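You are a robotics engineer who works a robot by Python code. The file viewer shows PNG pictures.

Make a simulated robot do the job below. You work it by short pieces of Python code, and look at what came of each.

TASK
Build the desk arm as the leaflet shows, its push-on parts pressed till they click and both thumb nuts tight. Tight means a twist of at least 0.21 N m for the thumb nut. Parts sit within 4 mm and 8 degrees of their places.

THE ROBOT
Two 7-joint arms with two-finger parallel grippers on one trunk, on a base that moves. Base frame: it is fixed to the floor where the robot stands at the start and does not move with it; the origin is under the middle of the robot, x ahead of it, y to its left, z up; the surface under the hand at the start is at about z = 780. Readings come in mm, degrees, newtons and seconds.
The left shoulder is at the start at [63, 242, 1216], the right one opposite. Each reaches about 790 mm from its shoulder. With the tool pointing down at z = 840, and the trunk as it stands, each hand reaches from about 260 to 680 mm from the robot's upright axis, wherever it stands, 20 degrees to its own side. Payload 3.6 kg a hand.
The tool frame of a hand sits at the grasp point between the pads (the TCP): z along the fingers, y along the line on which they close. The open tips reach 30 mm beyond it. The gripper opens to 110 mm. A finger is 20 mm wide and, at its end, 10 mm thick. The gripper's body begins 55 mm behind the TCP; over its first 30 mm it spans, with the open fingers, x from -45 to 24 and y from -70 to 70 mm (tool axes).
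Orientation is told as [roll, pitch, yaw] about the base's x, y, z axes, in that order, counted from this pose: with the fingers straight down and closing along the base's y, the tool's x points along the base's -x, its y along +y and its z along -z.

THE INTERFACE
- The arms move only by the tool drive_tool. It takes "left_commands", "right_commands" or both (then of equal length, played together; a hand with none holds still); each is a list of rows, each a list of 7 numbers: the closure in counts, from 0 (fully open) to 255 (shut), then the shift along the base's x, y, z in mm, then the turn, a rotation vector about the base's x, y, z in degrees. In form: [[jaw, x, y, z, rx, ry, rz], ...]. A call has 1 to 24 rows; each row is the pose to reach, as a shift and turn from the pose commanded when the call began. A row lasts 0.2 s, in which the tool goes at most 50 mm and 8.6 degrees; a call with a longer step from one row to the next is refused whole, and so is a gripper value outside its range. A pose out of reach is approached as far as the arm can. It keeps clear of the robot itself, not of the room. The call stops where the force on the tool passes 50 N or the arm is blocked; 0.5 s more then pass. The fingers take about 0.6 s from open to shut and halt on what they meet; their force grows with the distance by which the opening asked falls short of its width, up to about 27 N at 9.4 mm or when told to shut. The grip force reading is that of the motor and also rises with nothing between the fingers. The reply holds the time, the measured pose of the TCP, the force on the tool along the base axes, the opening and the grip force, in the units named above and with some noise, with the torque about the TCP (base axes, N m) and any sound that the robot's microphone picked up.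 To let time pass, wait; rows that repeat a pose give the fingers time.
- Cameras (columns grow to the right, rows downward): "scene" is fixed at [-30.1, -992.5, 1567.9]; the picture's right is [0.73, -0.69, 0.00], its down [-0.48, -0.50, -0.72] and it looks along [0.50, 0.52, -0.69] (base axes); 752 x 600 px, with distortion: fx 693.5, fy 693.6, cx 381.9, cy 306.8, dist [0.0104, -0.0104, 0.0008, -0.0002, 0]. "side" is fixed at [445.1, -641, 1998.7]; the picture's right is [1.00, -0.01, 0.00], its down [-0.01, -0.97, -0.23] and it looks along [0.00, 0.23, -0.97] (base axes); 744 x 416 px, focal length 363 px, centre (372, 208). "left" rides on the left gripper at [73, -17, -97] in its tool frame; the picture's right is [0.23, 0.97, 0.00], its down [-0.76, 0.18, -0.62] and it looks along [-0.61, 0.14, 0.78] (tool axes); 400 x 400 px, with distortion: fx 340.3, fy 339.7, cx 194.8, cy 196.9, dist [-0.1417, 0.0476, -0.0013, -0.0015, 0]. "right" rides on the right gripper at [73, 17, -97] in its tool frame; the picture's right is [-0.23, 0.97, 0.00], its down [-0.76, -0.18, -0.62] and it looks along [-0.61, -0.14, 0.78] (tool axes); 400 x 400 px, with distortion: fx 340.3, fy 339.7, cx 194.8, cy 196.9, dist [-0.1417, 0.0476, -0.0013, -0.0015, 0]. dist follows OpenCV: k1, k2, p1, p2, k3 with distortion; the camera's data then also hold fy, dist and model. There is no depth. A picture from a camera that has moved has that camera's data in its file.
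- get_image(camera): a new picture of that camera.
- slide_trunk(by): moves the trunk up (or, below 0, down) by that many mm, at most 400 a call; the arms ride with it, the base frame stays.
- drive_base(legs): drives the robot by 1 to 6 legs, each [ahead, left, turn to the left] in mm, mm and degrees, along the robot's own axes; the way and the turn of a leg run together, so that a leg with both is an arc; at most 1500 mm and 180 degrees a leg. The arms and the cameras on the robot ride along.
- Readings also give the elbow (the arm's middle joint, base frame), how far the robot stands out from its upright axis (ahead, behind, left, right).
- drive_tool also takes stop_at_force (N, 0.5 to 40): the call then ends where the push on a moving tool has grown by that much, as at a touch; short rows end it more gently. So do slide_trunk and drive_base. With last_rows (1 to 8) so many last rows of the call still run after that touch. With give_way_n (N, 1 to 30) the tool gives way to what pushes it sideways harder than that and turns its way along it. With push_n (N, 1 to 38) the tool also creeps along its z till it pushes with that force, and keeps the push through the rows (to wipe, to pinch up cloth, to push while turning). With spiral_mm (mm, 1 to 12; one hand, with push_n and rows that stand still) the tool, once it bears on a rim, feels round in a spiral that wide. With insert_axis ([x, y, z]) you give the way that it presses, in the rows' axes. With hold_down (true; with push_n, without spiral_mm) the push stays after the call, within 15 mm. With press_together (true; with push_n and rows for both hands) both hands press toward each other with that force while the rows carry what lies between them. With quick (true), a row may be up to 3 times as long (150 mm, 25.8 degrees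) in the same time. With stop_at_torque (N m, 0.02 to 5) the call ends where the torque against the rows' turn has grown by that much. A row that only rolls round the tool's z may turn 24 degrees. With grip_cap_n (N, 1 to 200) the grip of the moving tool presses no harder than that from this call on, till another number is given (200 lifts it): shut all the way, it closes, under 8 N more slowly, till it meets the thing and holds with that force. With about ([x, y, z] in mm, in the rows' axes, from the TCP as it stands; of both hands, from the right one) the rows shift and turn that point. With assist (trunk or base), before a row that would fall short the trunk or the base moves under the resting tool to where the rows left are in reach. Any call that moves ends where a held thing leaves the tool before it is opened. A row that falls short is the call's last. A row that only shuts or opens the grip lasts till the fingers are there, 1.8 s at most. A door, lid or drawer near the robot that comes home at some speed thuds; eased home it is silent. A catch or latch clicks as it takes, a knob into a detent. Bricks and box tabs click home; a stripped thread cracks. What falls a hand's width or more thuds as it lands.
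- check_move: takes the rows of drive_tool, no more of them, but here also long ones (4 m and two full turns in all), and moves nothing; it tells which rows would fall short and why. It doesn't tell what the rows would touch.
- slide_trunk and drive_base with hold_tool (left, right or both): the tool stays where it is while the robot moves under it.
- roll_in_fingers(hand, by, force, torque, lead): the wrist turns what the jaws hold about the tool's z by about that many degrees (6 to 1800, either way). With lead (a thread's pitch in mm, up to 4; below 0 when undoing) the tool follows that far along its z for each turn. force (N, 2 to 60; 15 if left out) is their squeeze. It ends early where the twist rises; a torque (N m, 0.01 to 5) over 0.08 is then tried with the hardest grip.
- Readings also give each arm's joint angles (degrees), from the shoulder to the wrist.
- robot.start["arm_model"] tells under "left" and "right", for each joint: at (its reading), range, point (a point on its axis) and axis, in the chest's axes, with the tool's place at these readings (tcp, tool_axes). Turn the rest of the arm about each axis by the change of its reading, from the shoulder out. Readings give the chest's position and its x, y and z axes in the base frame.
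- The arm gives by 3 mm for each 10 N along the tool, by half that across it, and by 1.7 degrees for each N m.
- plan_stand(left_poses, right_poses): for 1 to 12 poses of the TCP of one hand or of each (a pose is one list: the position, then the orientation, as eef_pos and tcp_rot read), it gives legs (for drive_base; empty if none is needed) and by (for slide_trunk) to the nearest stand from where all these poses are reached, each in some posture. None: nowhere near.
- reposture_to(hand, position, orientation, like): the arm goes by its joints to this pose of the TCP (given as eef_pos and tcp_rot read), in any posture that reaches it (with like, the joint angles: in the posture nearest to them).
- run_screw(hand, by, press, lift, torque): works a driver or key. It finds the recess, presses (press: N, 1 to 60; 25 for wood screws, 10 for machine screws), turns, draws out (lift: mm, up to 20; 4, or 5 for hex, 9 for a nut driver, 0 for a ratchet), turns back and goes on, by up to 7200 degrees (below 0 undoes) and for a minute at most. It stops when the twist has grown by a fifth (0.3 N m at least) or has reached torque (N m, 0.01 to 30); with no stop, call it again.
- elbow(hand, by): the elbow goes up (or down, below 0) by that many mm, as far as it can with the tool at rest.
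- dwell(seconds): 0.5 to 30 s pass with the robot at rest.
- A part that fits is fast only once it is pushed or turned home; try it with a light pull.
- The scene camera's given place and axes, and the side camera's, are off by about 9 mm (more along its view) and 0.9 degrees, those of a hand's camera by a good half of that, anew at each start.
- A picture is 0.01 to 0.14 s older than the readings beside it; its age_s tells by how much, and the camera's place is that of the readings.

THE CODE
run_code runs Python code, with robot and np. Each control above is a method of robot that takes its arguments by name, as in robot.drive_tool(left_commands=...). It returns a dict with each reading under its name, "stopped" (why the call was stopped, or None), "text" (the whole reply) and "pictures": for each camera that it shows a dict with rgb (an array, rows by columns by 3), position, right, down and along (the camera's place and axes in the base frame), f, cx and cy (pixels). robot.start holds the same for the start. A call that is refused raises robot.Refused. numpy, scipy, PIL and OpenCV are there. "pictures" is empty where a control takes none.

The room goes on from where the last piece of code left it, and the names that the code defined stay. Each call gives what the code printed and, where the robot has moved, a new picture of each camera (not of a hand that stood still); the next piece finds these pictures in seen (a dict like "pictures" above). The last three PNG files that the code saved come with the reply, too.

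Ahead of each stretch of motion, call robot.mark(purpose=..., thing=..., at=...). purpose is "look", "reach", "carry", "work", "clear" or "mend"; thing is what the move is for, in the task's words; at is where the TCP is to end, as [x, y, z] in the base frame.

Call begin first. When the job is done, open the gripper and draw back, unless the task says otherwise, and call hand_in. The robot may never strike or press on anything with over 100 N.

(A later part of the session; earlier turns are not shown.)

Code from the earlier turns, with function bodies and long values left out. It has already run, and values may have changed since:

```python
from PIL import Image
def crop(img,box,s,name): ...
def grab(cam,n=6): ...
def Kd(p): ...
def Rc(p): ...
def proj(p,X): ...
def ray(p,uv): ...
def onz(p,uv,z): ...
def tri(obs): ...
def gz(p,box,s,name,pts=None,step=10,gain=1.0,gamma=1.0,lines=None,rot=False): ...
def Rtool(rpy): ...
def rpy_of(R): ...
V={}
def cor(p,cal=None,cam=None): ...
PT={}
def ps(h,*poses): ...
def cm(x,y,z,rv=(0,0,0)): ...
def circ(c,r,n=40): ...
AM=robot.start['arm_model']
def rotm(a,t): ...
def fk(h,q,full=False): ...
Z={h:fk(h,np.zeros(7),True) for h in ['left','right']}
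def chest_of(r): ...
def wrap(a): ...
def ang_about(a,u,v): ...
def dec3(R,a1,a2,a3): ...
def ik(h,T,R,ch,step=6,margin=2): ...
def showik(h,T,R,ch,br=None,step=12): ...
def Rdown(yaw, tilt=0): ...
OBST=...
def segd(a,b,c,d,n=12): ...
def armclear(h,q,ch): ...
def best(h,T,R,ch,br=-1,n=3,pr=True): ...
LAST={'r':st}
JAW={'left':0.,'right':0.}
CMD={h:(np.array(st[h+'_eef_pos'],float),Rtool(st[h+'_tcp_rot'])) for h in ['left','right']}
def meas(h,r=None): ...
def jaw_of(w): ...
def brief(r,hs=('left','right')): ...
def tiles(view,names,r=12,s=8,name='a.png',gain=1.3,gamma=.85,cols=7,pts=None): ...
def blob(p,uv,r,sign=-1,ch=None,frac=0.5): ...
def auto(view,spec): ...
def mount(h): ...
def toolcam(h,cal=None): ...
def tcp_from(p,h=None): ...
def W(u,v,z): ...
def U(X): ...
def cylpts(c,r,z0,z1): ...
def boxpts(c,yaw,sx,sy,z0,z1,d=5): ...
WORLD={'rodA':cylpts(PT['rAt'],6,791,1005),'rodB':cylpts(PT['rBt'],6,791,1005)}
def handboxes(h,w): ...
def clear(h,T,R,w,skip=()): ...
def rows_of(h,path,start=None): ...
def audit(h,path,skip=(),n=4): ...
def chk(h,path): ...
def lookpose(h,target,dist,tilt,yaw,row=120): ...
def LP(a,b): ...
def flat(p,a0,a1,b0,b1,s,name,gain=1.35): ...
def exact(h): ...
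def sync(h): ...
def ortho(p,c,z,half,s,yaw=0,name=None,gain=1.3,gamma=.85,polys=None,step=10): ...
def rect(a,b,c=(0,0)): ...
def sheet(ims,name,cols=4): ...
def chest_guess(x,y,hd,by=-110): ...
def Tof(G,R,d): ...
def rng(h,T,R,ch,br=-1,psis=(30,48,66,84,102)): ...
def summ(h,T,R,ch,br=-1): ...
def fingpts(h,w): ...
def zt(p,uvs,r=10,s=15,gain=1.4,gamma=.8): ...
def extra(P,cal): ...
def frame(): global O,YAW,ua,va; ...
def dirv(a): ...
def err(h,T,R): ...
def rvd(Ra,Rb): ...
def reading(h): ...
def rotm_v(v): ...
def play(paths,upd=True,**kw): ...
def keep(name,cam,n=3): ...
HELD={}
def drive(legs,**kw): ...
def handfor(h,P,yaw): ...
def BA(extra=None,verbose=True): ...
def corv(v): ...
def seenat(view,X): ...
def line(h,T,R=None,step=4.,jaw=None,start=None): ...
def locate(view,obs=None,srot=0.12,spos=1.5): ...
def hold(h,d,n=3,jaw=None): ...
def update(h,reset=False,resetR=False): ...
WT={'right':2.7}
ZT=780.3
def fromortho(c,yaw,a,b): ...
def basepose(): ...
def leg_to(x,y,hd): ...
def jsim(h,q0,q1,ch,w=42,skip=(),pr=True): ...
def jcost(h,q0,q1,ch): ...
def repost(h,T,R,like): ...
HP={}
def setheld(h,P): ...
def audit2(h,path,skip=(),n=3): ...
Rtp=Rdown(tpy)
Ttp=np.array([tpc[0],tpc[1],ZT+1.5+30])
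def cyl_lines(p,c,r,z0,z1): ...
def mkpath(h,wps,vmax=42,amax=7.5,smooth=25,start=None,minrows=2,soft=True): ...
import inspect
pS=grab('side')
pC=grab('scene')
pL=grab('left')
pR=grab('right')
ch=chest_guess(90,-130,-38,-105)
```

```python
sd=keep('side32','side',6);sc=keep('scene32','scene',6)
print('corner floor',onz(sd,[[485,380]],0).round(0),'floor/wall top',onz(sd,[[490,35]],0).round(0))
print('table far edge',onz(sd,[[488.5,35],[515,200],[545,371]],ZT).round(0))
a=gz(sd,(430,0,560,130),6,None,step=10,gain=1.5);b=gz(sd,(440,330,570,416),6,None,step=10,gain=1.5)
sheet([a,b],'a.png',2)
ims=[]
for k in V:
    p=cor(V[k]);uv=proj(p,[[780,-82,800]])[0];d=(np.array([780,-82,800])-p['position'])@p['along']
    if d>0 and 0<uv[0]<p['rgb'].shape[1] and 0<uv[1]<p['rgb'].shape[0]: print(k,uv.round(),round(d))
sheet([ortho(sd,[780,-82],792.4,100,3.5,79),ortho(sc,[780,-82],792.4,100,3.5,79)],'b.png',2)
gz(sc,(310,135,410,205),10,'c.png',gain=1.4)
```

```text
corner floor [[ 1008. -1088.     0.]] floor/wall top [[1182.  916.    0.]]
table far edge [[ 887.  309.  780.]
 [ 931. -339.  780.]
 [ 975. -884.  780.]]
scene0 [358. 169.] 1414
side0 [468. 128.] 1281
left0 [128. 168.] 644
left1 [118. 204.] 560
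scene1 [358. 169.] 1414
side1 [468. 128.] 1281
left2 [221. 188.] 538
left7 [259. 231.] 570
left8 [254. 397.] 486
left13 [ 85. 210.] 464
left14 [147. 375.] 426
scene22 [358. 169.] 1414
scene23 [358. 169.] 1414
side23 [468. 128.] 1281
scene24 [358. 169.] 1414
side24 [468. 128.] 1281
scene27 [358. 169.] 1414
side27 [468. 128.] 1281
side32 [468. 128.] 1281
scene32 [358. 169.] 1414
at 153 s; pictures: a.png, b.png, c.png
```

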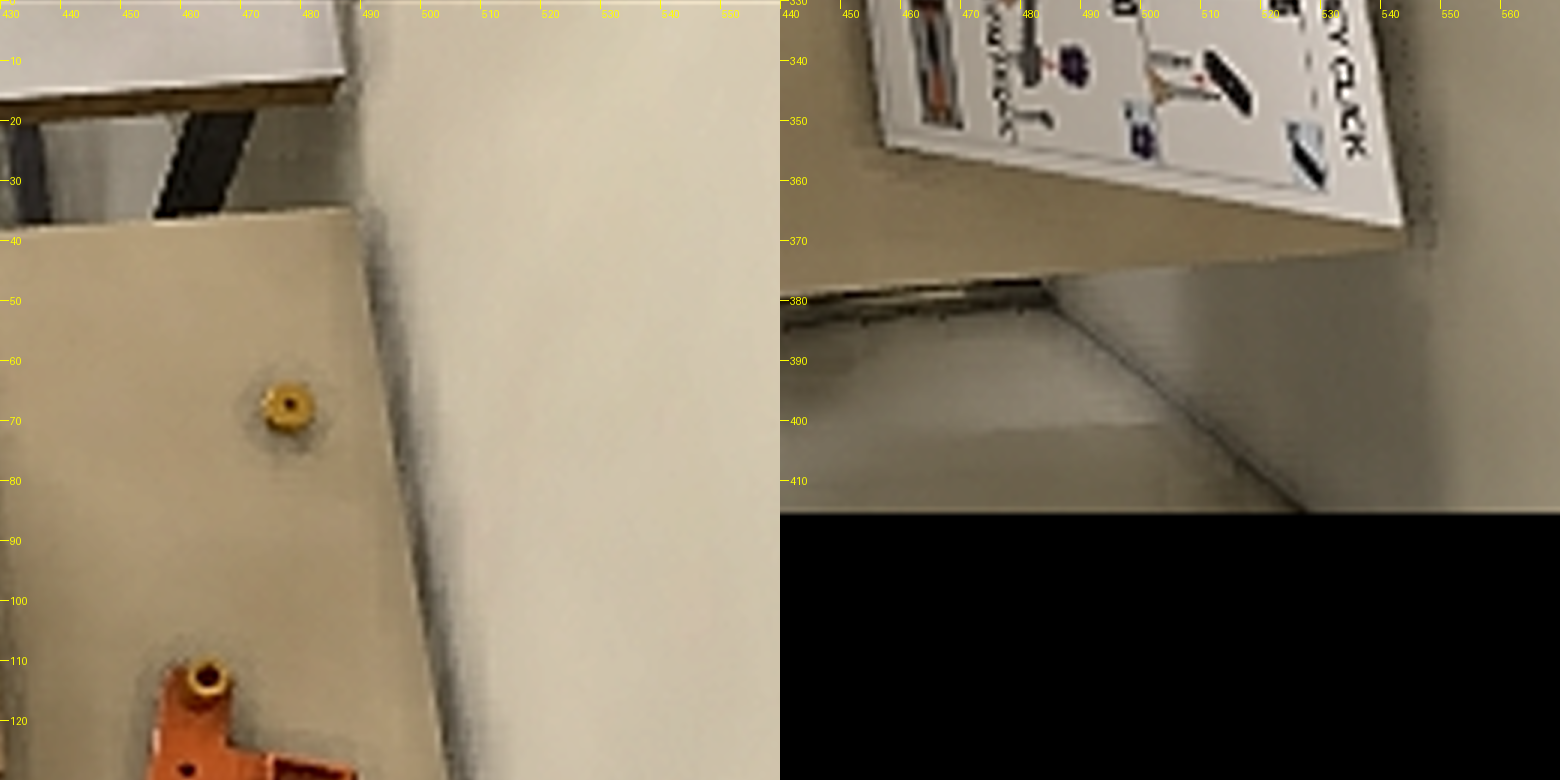

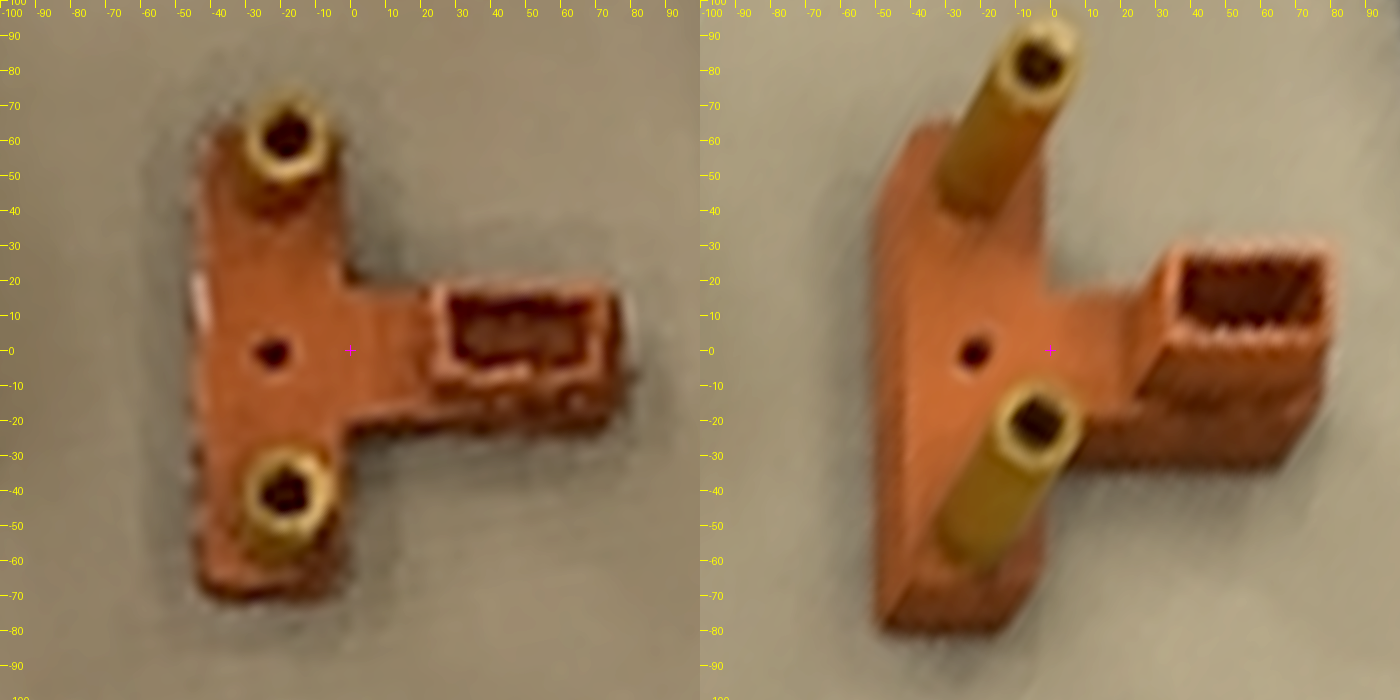

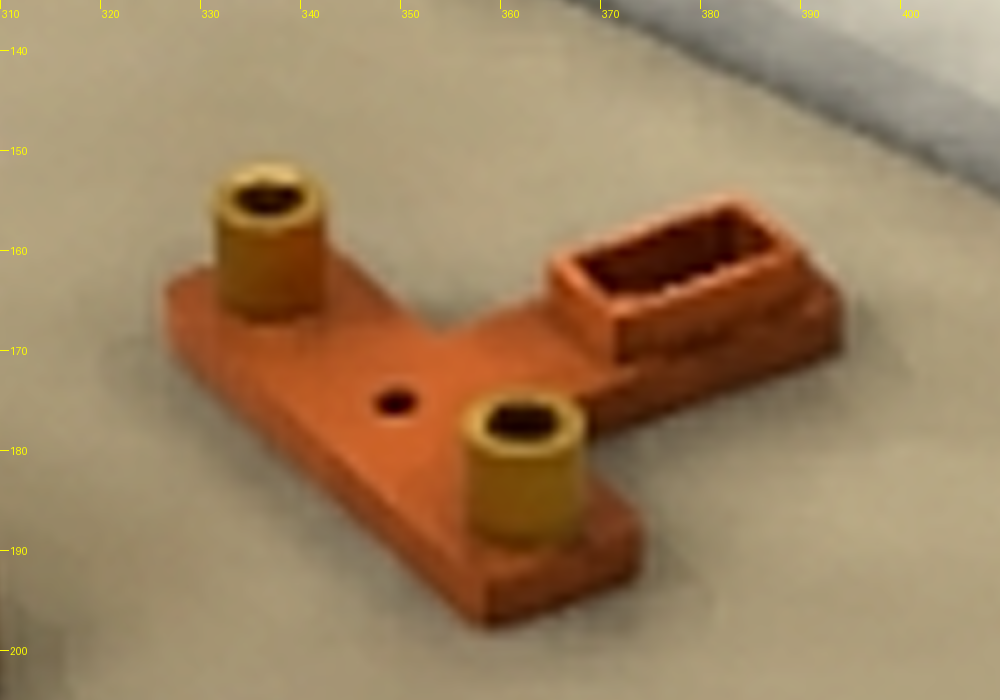

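```python
WORLD['coup']=cylpts(W(0.7,1,0),11,791.6+35,791.6+73)
g=np.array([[0,y,z] for y in np.arange(-900,500,10.) for z in np.arange(780,1400,10.)]);g[:,0]=930-(g[:,1]+92)*np.tan(np.radians(4.07));WORLD['wall']=g
WORLD['nutL']=cylpts(PT['nutL'],15,780,796);WORLD['nutR']=cylpts(PT['nutR'],15,780,796)
T,R=CMD['left'];ch=chest_of(LAST['r'])
Tw=T-75*R[:,2]+[0,0,5]
print(Tw,clear('left',T,R,30,('coup',))[:4])
o=best('left',Tw,R,ch,1,pr=False)
for x in o: print(x[0],x[1].round(0),x[2].round(0),round(x[3]))
for Tg in ([700,-40,930],[690,-20,960],[680,-60,930]):
    rng('left',Tg,Rdown(169),ch,-1,psis=(42,54,66,78,90))
```

```text
[ 411.2 -110.4  914.6] [(np.float64(8.541794865016922), 'fing-1', 'spB'), (np.float64(11.711843097013297), 'fing-1', 'rodB'), (np.float64(12.379162933774735), 'tip1', 'motor'), (np.float64(12.385678338433053), 'tip-1', 'spB')]
36 [ 134.    5. -142.  131.  118.   33.  147.] [ 451.  210. 1254.] 5
42 [ 131.    9. -139.  131.  124.   28.  140.] [ 457.  231. 1237.] 8
48 [ 127.   13. -136.  131.  133.   24.  131.] [ 462.  250. 1219.] 11
54 [ 123.   17. -132.  131.  146.   20.  118.] [ 465.  268. 1199.] 13
72 [ 109.   26. -118.  131. -161.   19.   57.] [ 465.  312. 1130.] 3
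78 [ 104.   28. -113.  131. -149.   22.   40.] [ 461.  322. 1106.] 13
84 [  98.   30. -107.  131. -141.   26.   27.] [ 456.  331. 1080.] 13
90 [  92.   31. -101.  131. -136.   31.   16.] [ 450.  336. 1054.] 13
96 [  86.   32.  -95.  131. -134.   37.    8.] [ 442.  340. 1029.] 13
102 [  80.   32.  -89.  131. -133.   42.    1.] [ 432.  341. 1003.] 13
108 [  74.   32.  -83.  131. -133.   48.   -5.] [421. 339. 978.] 13
114 [  68.   31.  -77.  131. -134.   54.  -11.] [409. 335. 954.] 13
120 [  62.   29.  -71.  131. -135.   59.  -16.] [396. 329. 931.] 13
126 [  56.   27.  -65.  131. -137.   65.  -22.] [382. 320. 910.] 13
132 [  51.   25.  -60.  131. -139.   71.  -27.] [367. 309. 889.] 13
138 [  46.   22.  -55.  131. -142.   77.  -32.] [352. 296. 871.] 13
144 [  42.   19.  -51.  131. -145.   83.  -37.] [336. 281. 855.] 13
150 [  38.   15.  -47.  131. -149.   90.  -43.] [320. 264. 841.] 13
156 [  34.   12.  -43.  131. -153.   96.  -48.] [304. 245. 829.] 11
162 [  30.    8.  -40.  131. -157.  102.  -54.] [288. 225. 820.] 7
168 [  27.    4.  -36.  131. -162.  108.  -61.] [272. 204. 813.] 2
left [700 -40 930] psi [48] [174]
     54 [ 115.   -7. -122.   42.  152.  -94. -120.] [ 474.  135. 1162.] m12 c129
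     66 [ 112.   -5. -112.   42.  143.  -99. -116.] [ 477.  143. 1148.] m18 c124
     78 [ 108.   -4. -101.   42.  134. -105. -112.] [ 480.  147. 1132.] m19 c117
     90 [ 104.   -4.  -90.   42.  126. -111. -109.] [ 481.  149. 1115.] m19 c110
left [690 -20 960] psi [42] [150]
     42 [ 125.   -5. -132.   52.  162.  -88. -123.] [ 465.  153. 1209.] m2 c159
     54 [ 121.   -2. -121.   52.  153.  -94. -118.] [ 472.  166. 1192.] m11 c155
     66 [ 116.    1. -111.   52.  144. -100. -112.] [ 478.  175. 1173.] m20 c150
     78 [ 111.    2. -100.   52.  137. -107. -107.] [ 482.  181. 1153.] m25 c142
     90 [ 106.    2.  -88.   52.  130. -115. -103.] [ 484.  182. 1131.] m25 c134
left [680 -60 930] psi [42] [168]
     42 [ 121.  -10. -132.   48.  161.  -86. -121.] [ 465.  123. 1186.] m3 c140
     54 [ 117.   -7. -122.   48.  151.  -91. -116.] [ 472.  134. 1171.] m13 c135
     66 [ 113.   -5. -111.   48.  142.  -97. -111.] [ 476.  143. 1154.] m18 c128
     78 [ 108.   -4. -100.   48.  134. -104. -107.] [ 480.  148. 1135.] m19 c121
     90 [ 104.   -4.  -90.   48.  126. -111. -103.] [ 481.  150. 1115.] m19 c112
at 153 s; pictures: none, as the robot has not moved
```

```python
q0=[127,13,-136,131,133,24,131]
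for q1 in ([116,1,-111,52,144,-100,-112],):
    jsim('left',q0,q1,ch,30)
Tw2=T-95*R[:,2]+[0,25,25]
o=best('left',Tw2,R,ch,1,pr=False);print(Tw2)
for x in o[:8]: print(x[0],x[1].round(0),x[2].round(0),round(x[3]))
```

```text
0.0 [ 412. -109.  912.] [-0.02 -0.85 -0.52] elb [ 462.  250. 1218.] 45 tip-1 rodB
0.1 [ 439. -120.  902.] [-0.05 -0.8  -0.59] elb [ 465.  243. 1214.] 24 tip-1 rodB
0.2 [ 469. -126.  896.] [-0.06 -0.74 -0.67] elb [ 467.  235. 1210.] 18 tip-1 rodB
0.3 [ 500. -128.  893.] [-0.06 -0.67 -0.74] elb [ 470.  228. 1205.] 28 tip-1 spB
0.4 [ 533. -126.  893.] [-0.05 -0.59 -0.81] elb [ 472.  221. 1201.] 48 tip-1 spB
0.5 [ 565. -119.  897.] [-0.03 -0.5  -0.86] elb [ 473.  213. 1196.] 53 wrist lead
0.6 [ 597. -107.  905.] [-0.01 -0.41 -0.91] elb [ 475.  206. 1191.] 31 cam lead
0.7 [626. -91. 915.] [ 0.01 -0.3  -0.95] elb [ 476.  199. 1187.] 23 cam lead
0.8 [652. -69. 928.] [ 0.02 -0.2  -0.98] elb [ 477.  192. 1182.] 40 tip-1 green2
0.9 [674. -44. 942.] [ 0.01 -0.09 -1.  ] elb [ 478.  185. 1177.] 59 body lead
1.0 [691. -14. 956.] [-0.    0.01 -1.  ] elb [ 478.  178. 1172.] 74 bump lead
[411.67 -68.33 945.02]
42 [ 137.   18. -142.  137.  115.   24.  150.] [ 434.  282. 1263.] 5
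48 [ 134.   23. -138.  137.  124.   18.  141.] [ 437.  302. 1244.] 7
54 [ 130.   26. -134.  137.  141.   13.  124.] [ 440.  320. 1223.] 7
66 [ 120.   33. -123.  137. -160.   12.   62.] [ 440.  350. 1176.] 4
72 [ 114.   36. -118.  137. -139.   16.   37.] [ 439.  362. 1151.] 7
78 [ 108.   38. -111.  137. -129.   21.   22.] [ 436.  371. 1125.] 7
84 [ 102.   40. -104.  137. -125.   26.   12.] [ 431.  378. 1098.] 7
90 [  95.   41.  -97.  137. -123.   32.    5.] [ 426.  382. 1071.] 7
at 153 s; pictures: none, as the robot has not moved
```

```python
def qat(h,T,R,ch,br,psi):
    o=best(h,T,R,ch,br,pr=False);o=[x for x in o if x[1][1]<92] or o;return min(o,key=lambda x:abs(x[0]-psi))[1]
for Tw2 in ([440,-95,965],[470,-100,975]):
  q0=qat('left',Tw2,R,ch,1,48);print(Tw2,q0.round())
  for Tg in ([690,-70,990],[680,-90,975]):
    q1=qat('left',Tg,Rdown(169),ch,-1,72);o=jsim('left',q0,q1,ch,30,pr=False);print('  ',Tg,q1.round(),[('%.0f'%x[2][0],x[2][2]) for x in o])
Tw2=np.array([440,-95,965.])
p1=[(T,R,jaw_of(30))]
p2=mkpath('left',[(T-62*R[:,2]+[0,0,6],None,30),(Tw2,None,30)],start=(T,R),smooth=12)
p2=[(a,b,jaw_of(30)) for a,b,c in p2]
audit('left',p1+p2,('coup',));chk('left',p1+p2)
```

```text
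[440, -95, 965] [ 135.   20. -134.  130.  113.   13.  161.]
   [690, -70, 990] [ 115.  -11. -103.   35.  145. -111. -110.] [('55', 'rodB'), ('52', 'rodB'), ('73', 'rodB'), ('82', 'rodB'), ('75', 'green2'), ('85', 'green2'), ('72', 'lead'), ('92', 'green2'), ('101', 'green2'), ('108', 'green2'), ('116', 'lead')]
   [680, -90, 975] [ 113.  -12. -103.   36.  144. -109. -108.] [('55', 'rodB'), ('51', 'rodB'), ('69', 'rodB'), ('78', 'rodB'), ('76', 'green2'), ('84', 'green2'), ('72', 'lead'), ('87', 'lead'), ('92', 'green2'), ('94', 'green2'), ('101', 'green2')]
[470, -100, 975] [ 135.   20. -133.  124.   81.   11. -165.]
   [690, -70, 990] [ 115.  -11. -103.   35.  145. -111. -110.] [('51', 'rodB'), ('62', 'rodB'), ('81', 'lead'), ('85', 'lead'), ('95', 'lead'), ('106', 'lead'), ('114', 'lead'), ('120', 'lead'), ('124', 'green2'), ('121', 'green2'), ('116', 'lead')]
   [680, -90, 975] [ 113.  -12. -103.   36.  144. -109. -108.] [('51', 'rodB'), ('60', 'rodB'), ('79', 'lead'), ('86', 'lead'), ('96', 'lead'), ('108', 'lead'), ('115', 'green2'), ('116', 'green2'), ('113', 'green2'), ('107', 'green2'), ('101', 'green2')]
left 9 rows; clearance [('spB', (8.5, 'fing-1', 0)), ('rodB', (11.7, 'fing-1', 0)), ('motor', (12.4, 'tip1', 0)), ('spA', (12.4, 'fing1', 0))]
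check: every row is in reach
at 153 s; pictures: scene, side
```

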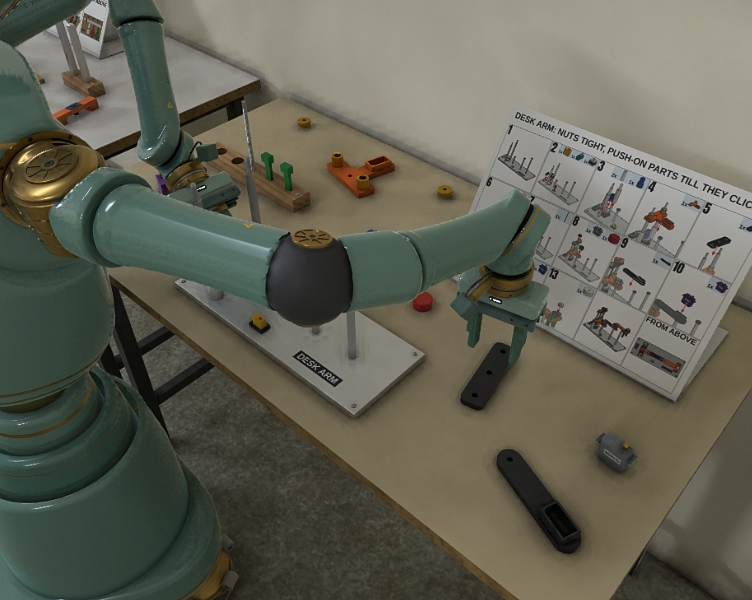

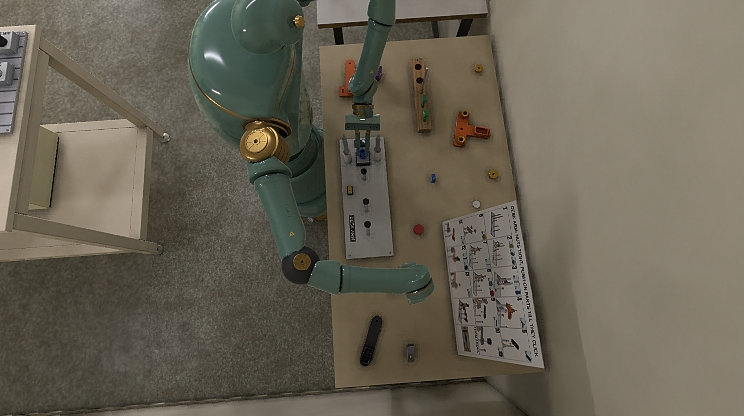

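```python
robot.mark(purpose='clear',thing='blue coupler',at=[440,-95,965])
r=play({'left':p1+p2},stop_at_force=None) if False else play({'left':p1+p2})
HELD.pop('left',None);HP.pop('left',None)
print(r['left_joint angles'])
p=keep('left33','left')
ims=[gz(p,(100,100,300,300),4,None,lines=[proj(p,circ(W(.7,1,73),9.5)),proj(p,circ(W(.7,1,35),11))],step=20)]
sheet(ims,'a.png')
```

```text
left pos [441.1, -95.7, 965.3] rot [0.0, 58.4, 88.5] F [-0.1, -0.5, 0.2] Tq [-0.01, -0.01, -0.01] w 29.9 g 0.0 
   q [131.0, 22.2, -130.2, 129.3, 126.4, 8.6, 147.1] elb [440.2, 299.5, 1236.2]
   t 155.5 stopped None chest [149.5, -38.5, 1118.4] {"left joints allow a turn about the tool's z of": [340.0, -60.0]}
   innov left [1.1 0.6 0.6] [ 0.13 -0.02 -0.01] k 0.67
[131.0, 22.2, -130.2, 129.3, 126.4, 8.6, 147.1]
at 156 s; pictures: scene, left, side, a.png
```

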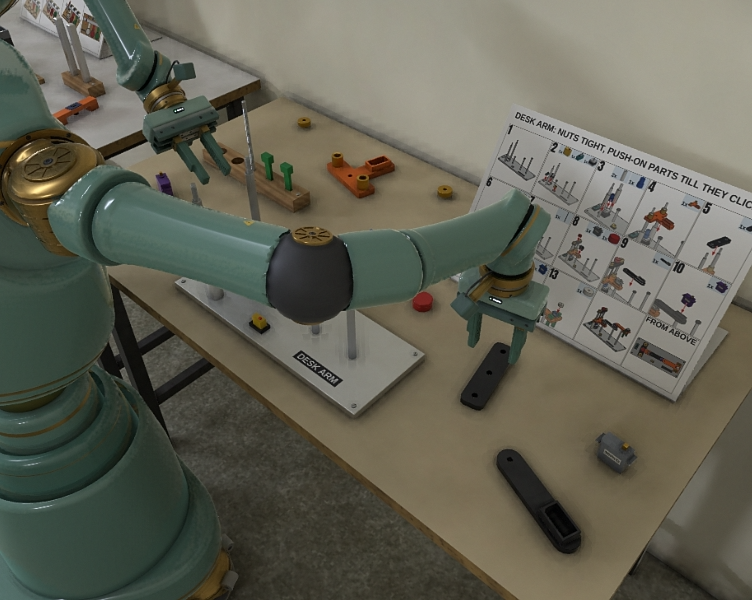

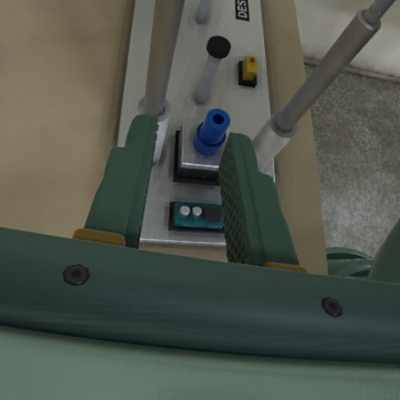

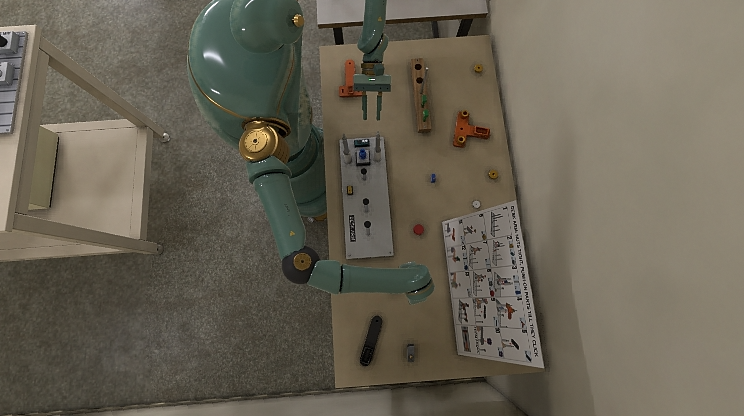

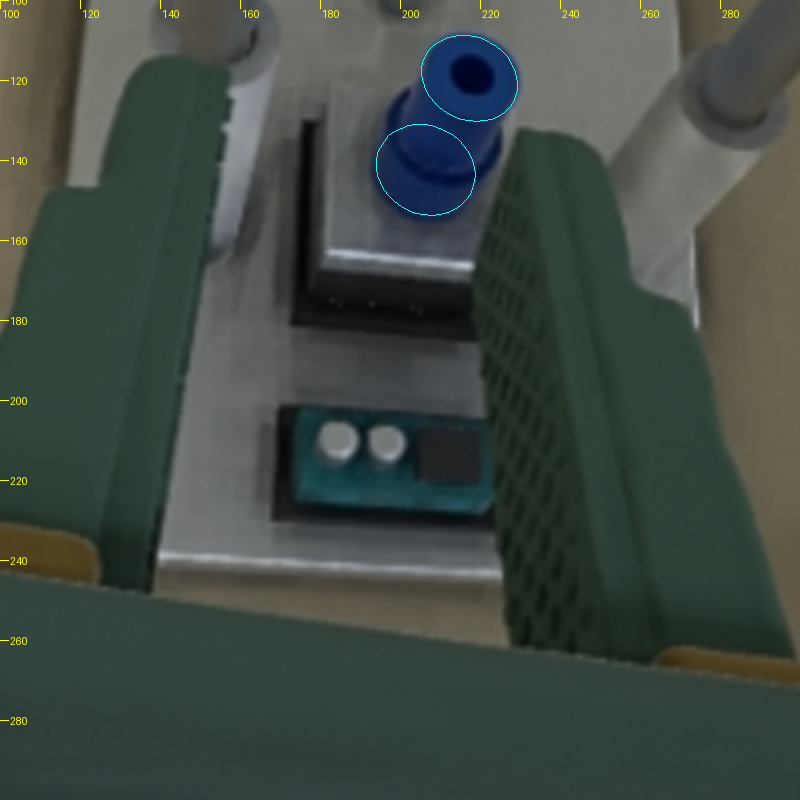

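```python
ch=chest_of(LAST['r']);Tg=np.array([680,-75,975.]);q0=LAST['r']['left_joint angles']
q1=qat('left',Tg,Rdown(169),ch,-1,72);print(q1.round());o=jsim('left',q0,q1,ch,30)
for f in(0,.33,.66,1):
    c=chest_guess(72+18*f,-38-92*f,-38*f,-103)
    print(f,'L',summ('left',Tg,Rdown(169),c),' R',summ('right',*CMD['right'],c))
c=chest_guess(90,-130,-38,-103)
rng('right',*CMD['right'],c,psis=(42,54,66,78));rng('right',W(0,0,240),Rdown(4),c,psis=(42,54,66,78));rng('right',W(0,0,240),Rdown(184),c,psis=(42,54,66,78))
for nm in('nutL','nutR'): rng('left',PT[nm]+[0,0,16],Rdown(0),c,psis=(54,66,78))
for v in(50,-50): rng('left',W(0,v,240),Rdown(0),c,psis=(42,54,66,78))
print(leg_to(90,-130,-38))
```

```text
[ 113.   -9. -104.   41.  143. -107. -108.]
0.0 [441. -95. 966.] [-0.02 -0.85 -0.52] elb [ 442.  298. 1240.] 54 tip-1 rodB
0.1 [ 475. -106.  954.] [-0.02 -0.79 -0.62] elb [ 450.  281. 1235.] 47 tip-1 rodB
0.2 [ 509. -114.  946.] [-0.   -0.71 -0.7 ] elb [ 456.  263. 1229.] 57 tip-1 rodB
0.3 [ 541. -120.  942.] [ 0.02 -0.63 -0.77] elb [ 462.  246. 1222.] 74 tip-1 rodB
0.4 [ 572. -123.  942.] [ 0.04 -0.55 -0.84] elb [ 467.  228. 1215.] 81 tip1 green2
0.5 [ 600. -123.  945.] [ 0.06 -0.46 -0.89] elb [ 470.  210. 1207.] 76 tip1 green2
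0.6 [ 625. -120.  950.] [ 0.07 -0.36 -0.93] elb [ 472.  193. 1199.] 60 cam lead
0.7 [ 645. -114.  957.] [ 0.08 -0.27 -0.96] elb [ 474.  175. 1191.] 73 cam lead
0.8 [ 661. -104.  964.] [ 0.06 -0.18 -0.98] elb [ 473.  158. 1182.] 81 tip-1 green2
0.9 [673. -91. 970.] [ 0.04 -0.09 -1.  ] elb [ 472.  141. 1173.] 88 tip-1 green2
1.0 [680. -75. 975.] [ 0.  0. -1.] elb [ 470.  124. 1165.] 100 tip-1 green2
0 L psi48..108 54:m7/c171 66:m12/c164 78:m13/c157 90:m13/c148  R psi30..108 30:m7/c140 42:m18/c138 54:m27/c135 66:m17/c130 66:m6/c130 78:m36/c123 90:m46/c115
0.33 L psi36..108 42:m8/c193 54:m16/c186 66:m22/c175 78:m28/c160 90:m31/c143  R psi30..108 30:m2/c142 42:m9/c142 54:m9/c140 54:m8/c140 66:m23/c136 78:m40/c132 90:m46/c125
0.66 L psi48..108 54:m6/c193 54:m7/c193 66:m12/c181 66:m21/c181 78:m10/c165 78:m29/c165 90:m30/c143  R psi42..108 42:m4/c137 54:m17/c136 66:m30/c134 78:m38/c131 90:m45/c125
1 L psi30..108 30:m2/c158 42:m12/c158 54:m21/c158 66:m28/c158 78:m30/c158 90:m16/c143 90:m28/c143  R psi42..108 42:m5/c119 54:m16/c119 66:m26/c117 78:m27/c115 90:m27/c111
right [ 552. -616.  866.] psi [42] [174]
     42 [ 111.   -2. -137.   38.  159.  -83.   -1.] [ 282. -549. 1134.] m5 c119
     54 [ 108.    1. -126.   38.  148.  -87.    3.] [ 277. -557. 1124.] m16 c119
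     66 [ 105.    3. -115.   38.  138.  -92.    7.] [ 273. -563. 1111.] m26 c117
     78 [ 101.    4. -103.   38.  129.  -97.   10.] [ 270. -567. 1097.] m27 c115
right [ 408. -191. 1032.] psi [36] [102]
     42 [ 148.  -17. -101.   95.  158.  -79.   78.] [ 253. -416. 1316.] m6 c162
     54 [140. -15. -95.  95. 151. -88.  88.] [ 272. -438. 1285.] m8 c162
     66 [131. -15. -89.  95. 147. -98.  97.] [ 290. -453. 1250.] m8 c162
     78 [ 122.  -16.  -82.   95.  144. -110.  106.] [ 304. -461. 1211.] m7 c161
right [ 408. -191. 1032.] psi [36] [102]
     42 [ 148.  -17. -101.   95.  158.  -79. -102.] [ 253. -416. 1316.] m6 c162
     54 [140. -15. -95.  95. 151. -88. -92.] [ 272. -438. 1285.] m8 c162
     66 [131. -15. -89.  95. 147. -98. -83.] [ 290. -453. 1250.] m8 c162
     78 [ 122.  -16.  -82.   95.  144. -110.  -74.] [ 304. -461. 1211.] m7 c161
left [834. 161. 812.] psi [-30] [174]
     54 [-54. 104.  30.  58. 137. -74.  31.] [ 572.  181. 1122.] m12 c126
     66 [ 106.   80. -120.   58.  128.  -81.   35.] [ 564.  191. 1101.] m27 c120
     78 [ 72.  81. -75.  58. 121. -88.  39.] [ 558.  197. 1078.] m43 c113
left [ 858. -249.  812.] psi [] []
left [ 458. -187. 1032.] psi [48] [90]
     54 [-14. 138.  50. 140. 149. -78. 134.] [ 536.   73. 1322.] m4 c157
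     54 [ 166.   42. -130.  140.  149.  -78.  134.] [ 536.   73. 1322.] m4 c157
     66 [-27. 132.  64. 140. 148. -90. 145.] [ 571.   73. 1278.] m4 c157
     66 [ 153.   48. -116.  140.  148.  -90.  145.] [ 571.   73. 1278.] m4 c157
     78 [ -43.  129.   81.  140.  150. -104.  157.] [ 599.   66. 1229.] m4 c157
     78 [ 137.   51.  -99.  140.  150. -104.  157.] [ 599.   66. 1229.] m4 c157
left [ 358. -194. 1032.] psi [] []
[48.4, -82.6, -37.4]
at 156 s; pictures: none, as the robot has not moved
```

```python
T0_,Rt0_,pts_,ax_=Z['left'];S_=pts_[1];print('shoulder in chest',S_.round(1),'links',np.linalg.norm(pts_[3]-pts_[1]),np.linalg.norm(pts_[5]-pts_[3]))
for q4 in (2,18,25,35,130,140,144):
    q=np.zeros(7);q[3]=q4;_,_,P_,_=fk('left',q,True);print(q4,np.linalg.norm(P_[5]-P_[1]).round(1))
def marg(h,T,R,ch,br=-1):
    o,d=ik(h,T,R,ch,12,margin=0)
    o=[(min(m,q[3]-18),psi) for psi,q,E,m in o if np.sign(q[5])==br and 40<=psi<=96 and q[1]<92]
    return (round(max(o)[0]) if o else -1),round(d)
ucar=dirv(-11.1);Tcar=np.r_[(PT['carH']+45*ucar)[:2],811.8]
import itertools
for x,y,hd,by in [(90,-130,-38,-103),(90,-160,-38,-103),(95,-170,-35,-103),(90,-150,-42,-103),(95,-190,-32,-103),(95,-140,-45,-103),(85,-110,-32,-103),(90,-150,-38,-135)]:
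    c=chest_guess(x,y,hd,by)
    print((x,y,hd,by),'car',marg('left',Tcar,Rdown(169),c),marg('left',W(45,0,255),Rdown(94),c),marg('left',W(45,0,112),Rdown(94),c),'nutL',marg('left',PT['nutL']+[0,0,16],Rdown(90),c),'nutR',marg('left',PT['nutR']+[0,0,16],Rdown(90),c),'rodB',marg('left',W(0,50,245),Rdown(90),c),marg('left',W(0,50,225),Rdown(90),c),'rodA',marg('left',W(0,-50,245),Rdown(90),c),'tp',marg('right',Ttp,Rtp,c),marg('right',W(0,0,250),Rdown(4),c))
```

```text
shoulder in chest [ 19.4 242.    0.1] links 313.3098525337894 289.4495921057735
2 600.8
18 601.7
25 598.4
35 589.8
130 307.2
140 261.0
144 242.0
(90, -130, -38, -103) car (55, 507) (9, 284) (3, 255) nutL (40, 554) nutR (-1, 606) rodB (4, 263) (3, 254) rodA (-1, 231) tp (14, 593) (8, 450)
(90, -160, -38, -103) car (55, 502) (4, 260) (-1, 228) nutL (35, 563) nutR (12, 595) rodB (-1, 242) (-1, 233) rodA (-1, 206) tp (23, 582) (3, 464)
(95, -170, -35, -103) car (55, 505) (4, 262) (-1, 230) nutL (34, 564) nutR (9, 597) rodB (0, 244) (-1, 236) rodA (-1, 208) tp (35, 561) (5, 455)
(90, -150, -42, -103) car (55, 493) (2, 252) (-1, 219) nutL (38, 557) nutR (18, 585) rodB (-1, 233) (-1, 224) rodA (-1, 200) tp (-1, 603) (1, 471)
(95, -190, -32, -103) car (55, 511) (3, 258) (-1, 226) nutL (28, 575) nutR (2, 601) rodB (0, 244) (-1, 235) rodA (-1, 203) tp (40, 541) (4, 456)
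(95, -140, -45, -103) car (56, 483) (1, 247) (-1, 213) nutL (41, 548) nutR (14, 574) rodB (-1, 226) (-1, 216) rodA (-1, 196) tp (-1, 616) (0, 472)
(85, -110, -32, -103) car (48, 535) (15, 327) (13, 303) nutL (36, 562) nutR (-1, 642) rodB (13, 305) (12, 298) rodA (6, 272) tp (25, 580) (17, 426)
(90, -150, -38, -135) car (51, 489) (3, 277) (-1, 228) nutL (41, 549) nutR (15, 583) rodB (3, 257) (1, 246) rodA (-1, 227) tp (30, 571) (5, 465)
at 156 s; pictures: none, as the robot has not moved
```

```python
robot.mark(purpose='reach',thing='orange carriage',at=[float(x) for x in Tcar.round()])
r=repost('left',Tg,Rdown(169),q1)
p=keep('left34','left')
```

```text
left pos [678.5, -74.8, 975.5] rot [0.1, 0.0, 168.9] F [-0.3, -0.1, -0.4] Tq [0.02, -0.02, -0.01] w 29.9 g 0.1 
   q [112.2, -8.1, -98.6, 41.8, 139.4, -110.2, -105.6] elb [471.4, 127.8, 1155.0]
   t 160.2 stopped None chest [150.8, -38.3, 1113.2] {}
   innov left [-0.9  0.5 -0.3] [-0.08  0.01 -0.  ] k 1.00
at 160 s; pictures: scene, left, side
```

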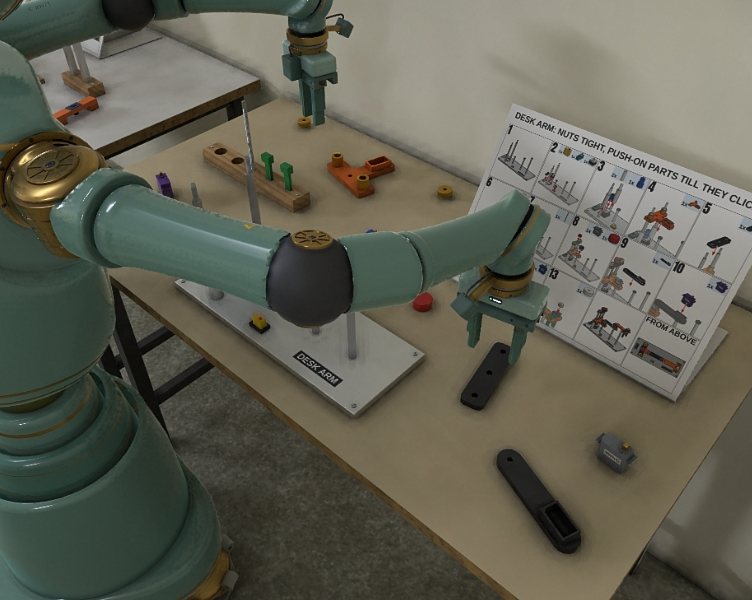

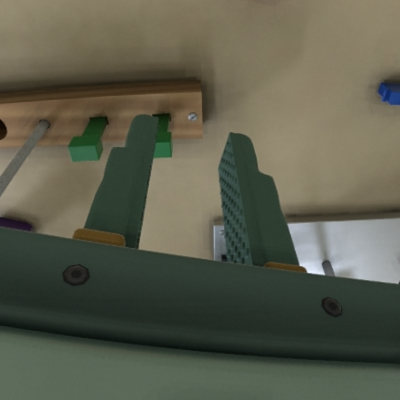

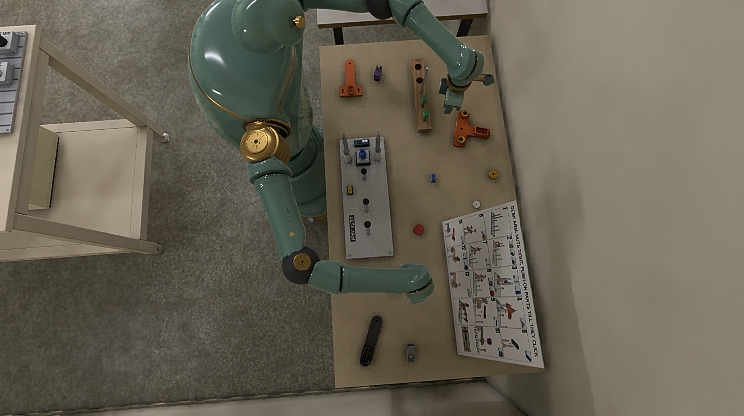

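```python
lg=leg_to(80,-110,-32);print(lg)
r=drive([lg],hold_tool='both');print(basepose());print(r['text'][-400:])
```

```text
[28.8, -68.1, -31.4]
left pos [681.5, -81.3, 976.6] rot [0.2, 0.1, 168.3] F [-0.7, 0.7, -0.4] Tq [-0.01, -0.02, 0.01] w 29.9 g 0.1 
   q [125.7, 64.1, -109.1, 105.5, 134.5, -107.9, -85.2] elb [564.1, 185.1, 1162.6]
right pos [547.8, -621.3, 865.6] rot [0.0, 0.1, 14.3] F [0.9, 0.0, 0.6] Tq [-0.02, 0.01, 0.03] w 51.8 g 0.1 
   q [103.7, 14.6, -107.7, 45.6, 131.2, -93.7, 10.8] elb [267.3, -575.1, 1107.6]
   t 165.4 stopped None chest [145.5, -153.9, 1115.6] {}
[78.5, -111.1, -32.4] [728.0, 317.0, 582.0, 367.0]
(array([  79.21, -111.88]), np.float64(-32.371000362287376))
width: 51.8
right_grasp_force: 0.1
right_joint angles: [103.7, 14.6, -107.7, 45.6, 131.2, -93.7, 10.8]
right_elbow: [267.3, -575.1, 1107.6]
trunk travel left (down, up): [-229.0, 535.0]
robot x, y, heading: [78.5, -111.1, -32.4]
stands out: [728.0, 317.0, 582.0, 367.0]
chest position: [145.5, -153.9, 1115.6]
chest axes: [[0.8239, -0.5223, -0.2198], [0.5354, 0.8446, 0.0], [0.1856, -0.1177, 0.9756]]
at 165 s; pictures: scene, right, left, side
```

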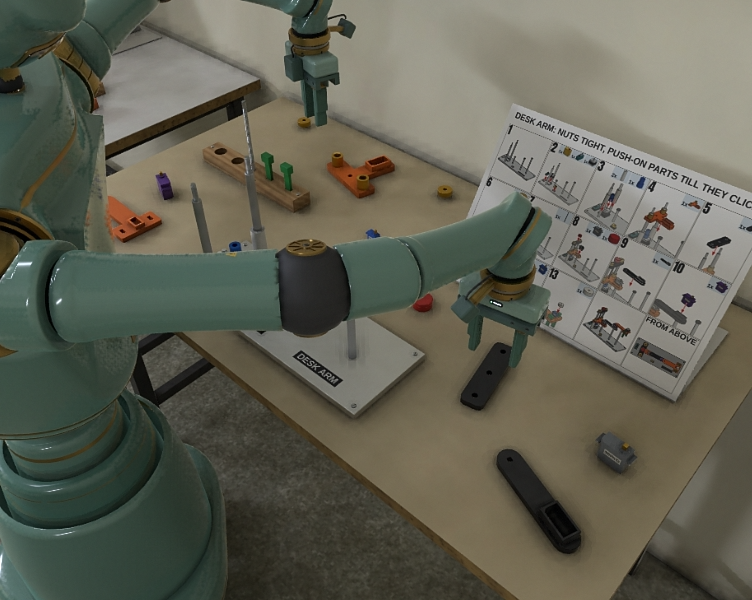

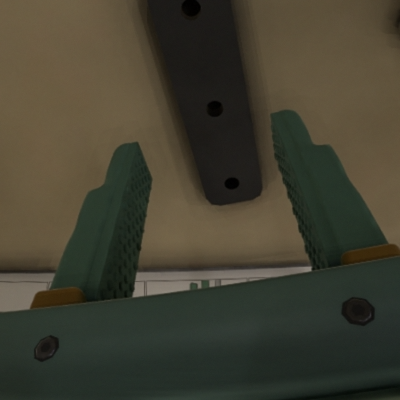

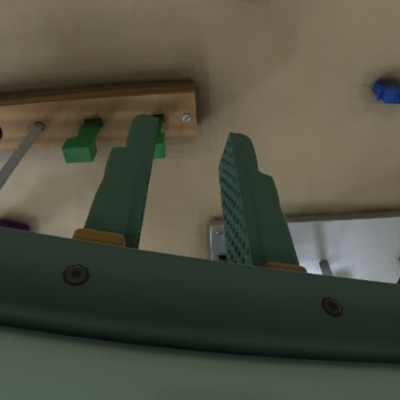

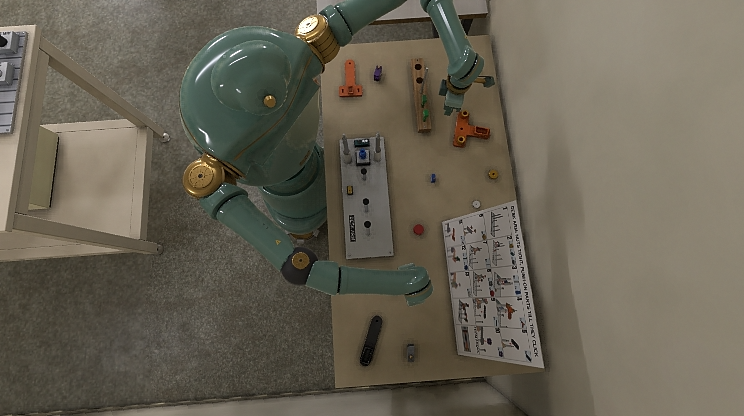

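```python
p=keep('left35','left');print(proj(p,PT['rkR']).round(1),blob(p,proj(p,PT['rkR'])[0],9,1))
Rcar=Rdown(168.9)
pa=mkpath('left',[(Tcar+[-25,3,95],Rcar,52),(Tcar+[0,0,42],Rcar,52)])
audit('left',pa);chk('left',pa);print(clear('left',Tcar,Rcar,52,('carr','table'))[:3])
r=play({'left':pa});p=keep('left36','left')
def carpoly(c=(0,0)):
    L=[[(a+c[0],b+c[1]) for a,b in [(-20,-66),(20,-66),(20,-17),(98,-17),(98,17),(20,17),(20,66),(-20,66),(-20,-66)]]]
    return L+[[(a+c[0],b+c[1]) for a,b in circ((0,0,0),4.4)[:,:2]]]
a=ortho(p,PT['carH'],792.4,100,4,78.9,polys=carpoly())
b=ortho(p,PT['carH'],814.5,100,4,78.9,polys=[circ((0,s*50,0),r_)[:,:2] for s in(1,-1) for r_ in(7,11)])
sheet([a,b],'a.png',2)
```

```text
[[186.4 118.5]] [184.12 117.06]
left 9 rows; clearance [('wall', (18.4, 'cam', 8)), ('carr', (26.7, 'tip1', 8)), ('table', (43.5, 'tip-1', 8)), ('green2', (99.8, 'tip-1', 0))]
check: every row is in reach
[(np.float64(18.371252288769103), 'cam', 'wall'), (np.float64(43.009390649278046), 'brk', 'wall'), (np.float64(59.011496425448215), 'wrist', 'wall')]
left pos [802.4, -86.5, 854.4] rot [0.1, -0.2, 168.9] F [0.1, 0.5, -1.1] Tq [0.01, 0.0, -0.01] w 51.5 g 0.1 
   q [104.5, 50.1, -106.4, 68.0, 124.2, -91.4, -114.7] elb [598.5, 109.3, 1109.4]
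   t 167.7 stopped None chest [146.6, -155.2, 1114.9] {"left joints allow a turn about the tool's z of": [60.0, -300.0]}
   innov left [-0.6  0.9  0.8] [-0.09  0.16  0.06] k 0.72
at 168 s; pictures: scene, left, side, a.png
```

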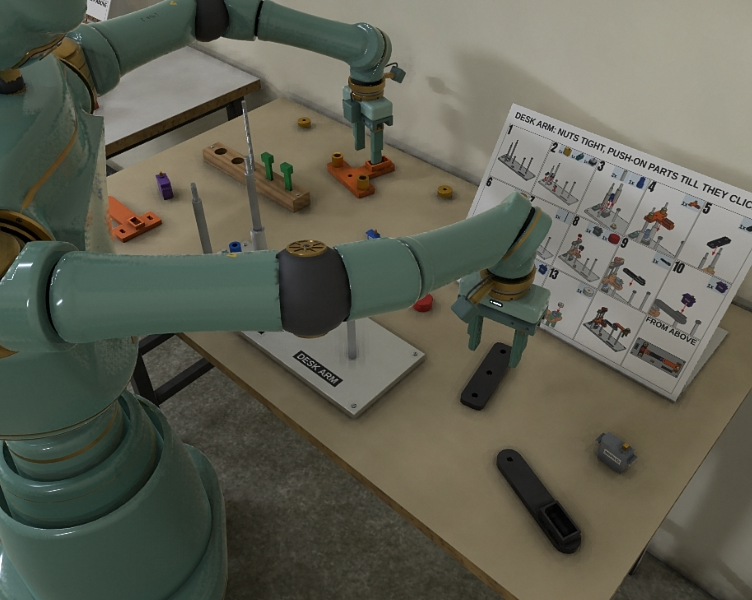

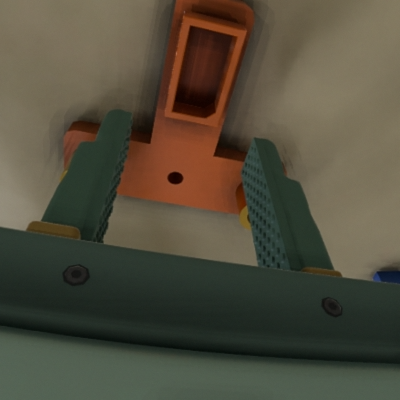

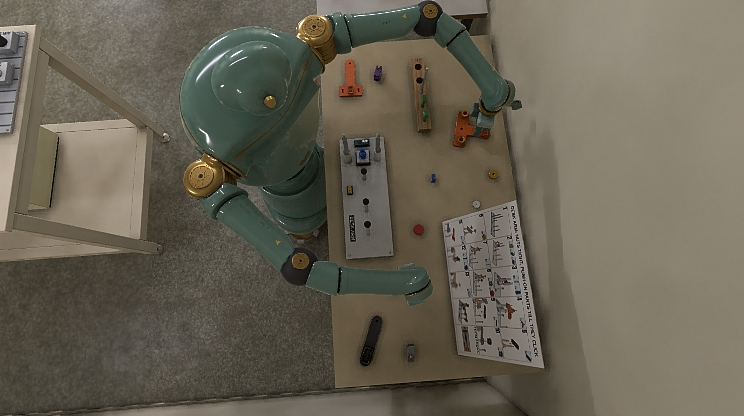

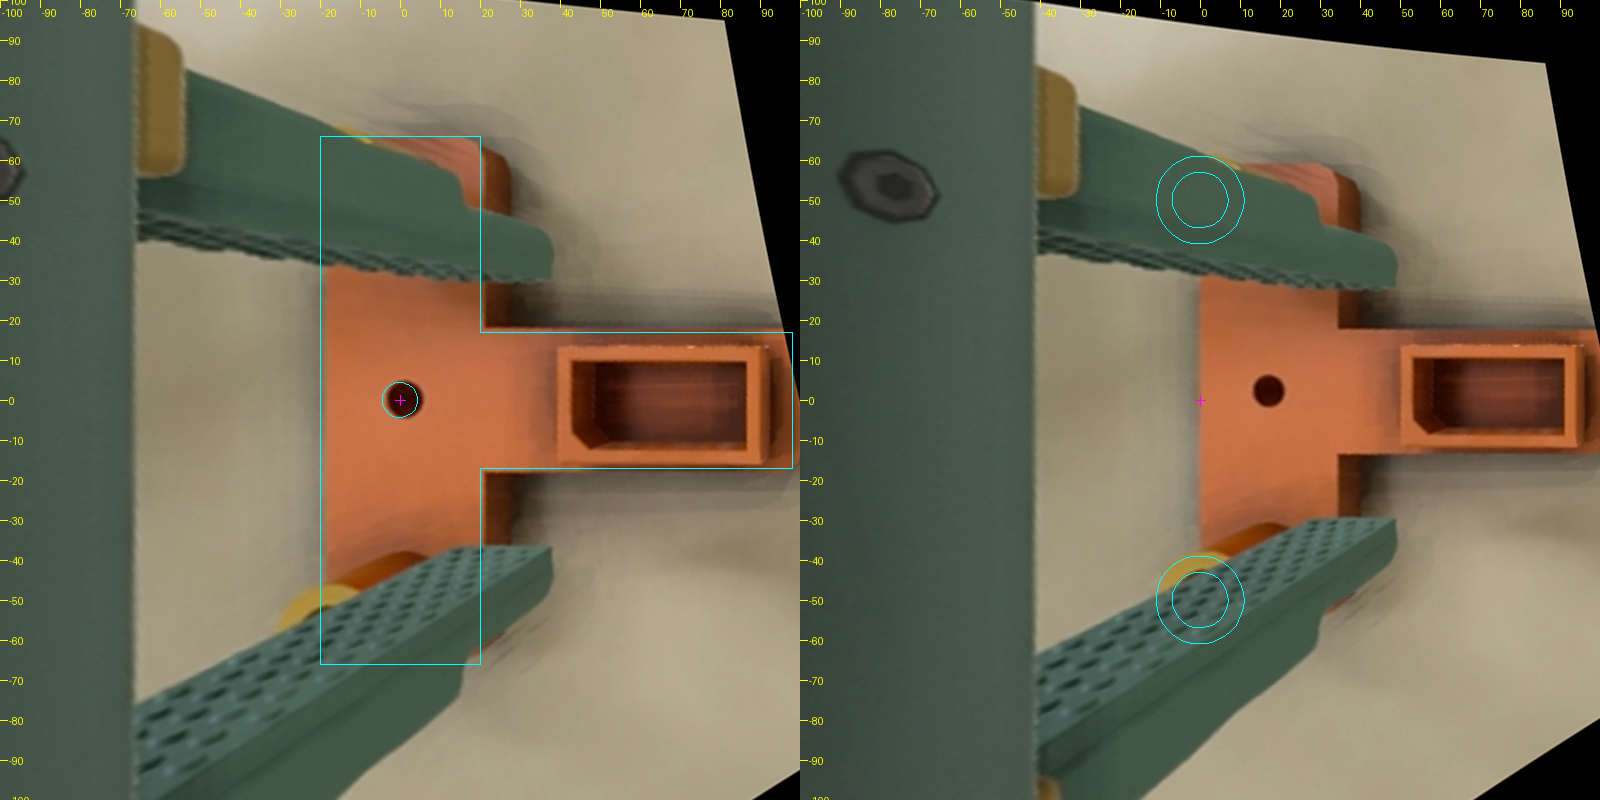

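```python
cH=fromortho(PT['carH'],78.9,1.0,0.2);Tcar=np.r_[(cH+42*ucar)[:2],812.2]
robot.mark(purpose='reach',thing='orange carriage',at=[float(x) for x in Tcar.round()])
pa=mkpath('left',[(Tcar,Rcar,44)],vmax=22)
pa+= [(Tcar,Rcar,255)]
audit('left',pa[:-1])
r=play({'left':pa});p=keep('left37','left')
a=ortho(p,cH,792.4,100,4,78.9,polys=carpoly())
b=ortho(p,cH,814.5,100,4,78.9,polys=[circ((0,s*50,0),r_)[:,:2] for s in(1,-1) for r_ in(7,11)])
sheet([a,b],'a.png',2)
```

```text
left 6 rows; clearance [('table', (1.9, 'tip-1', 5)), ('carr', (7.9, 'tip1', 5)), ('wall', (18.8, 'cam', 0))]
left pos [801.7, -88.0, 812.2] rot [-0.1, 0.3, 168.9] F [0.2, 0.3, 2.5] Tq [-0.21, 0.15, -0.04] w 35.1 g 27.0 
   q [99.0, 48.9, -105.5, 66.3, 119.8, -85.5, -116.9] elb [598.9, 101.8, 1086.8]
   t 170.0 stopped None chest [146.3, -155.2, 1115.0] {"left joints allow a turn about the tool's z of": [60.0, -300.0]}
   innov left [-0.3 -0.5 -1.2] [ 0.06 -0.36  0.08] k 0.63
at 170 s; pictures: scene, left, side, a.png
```

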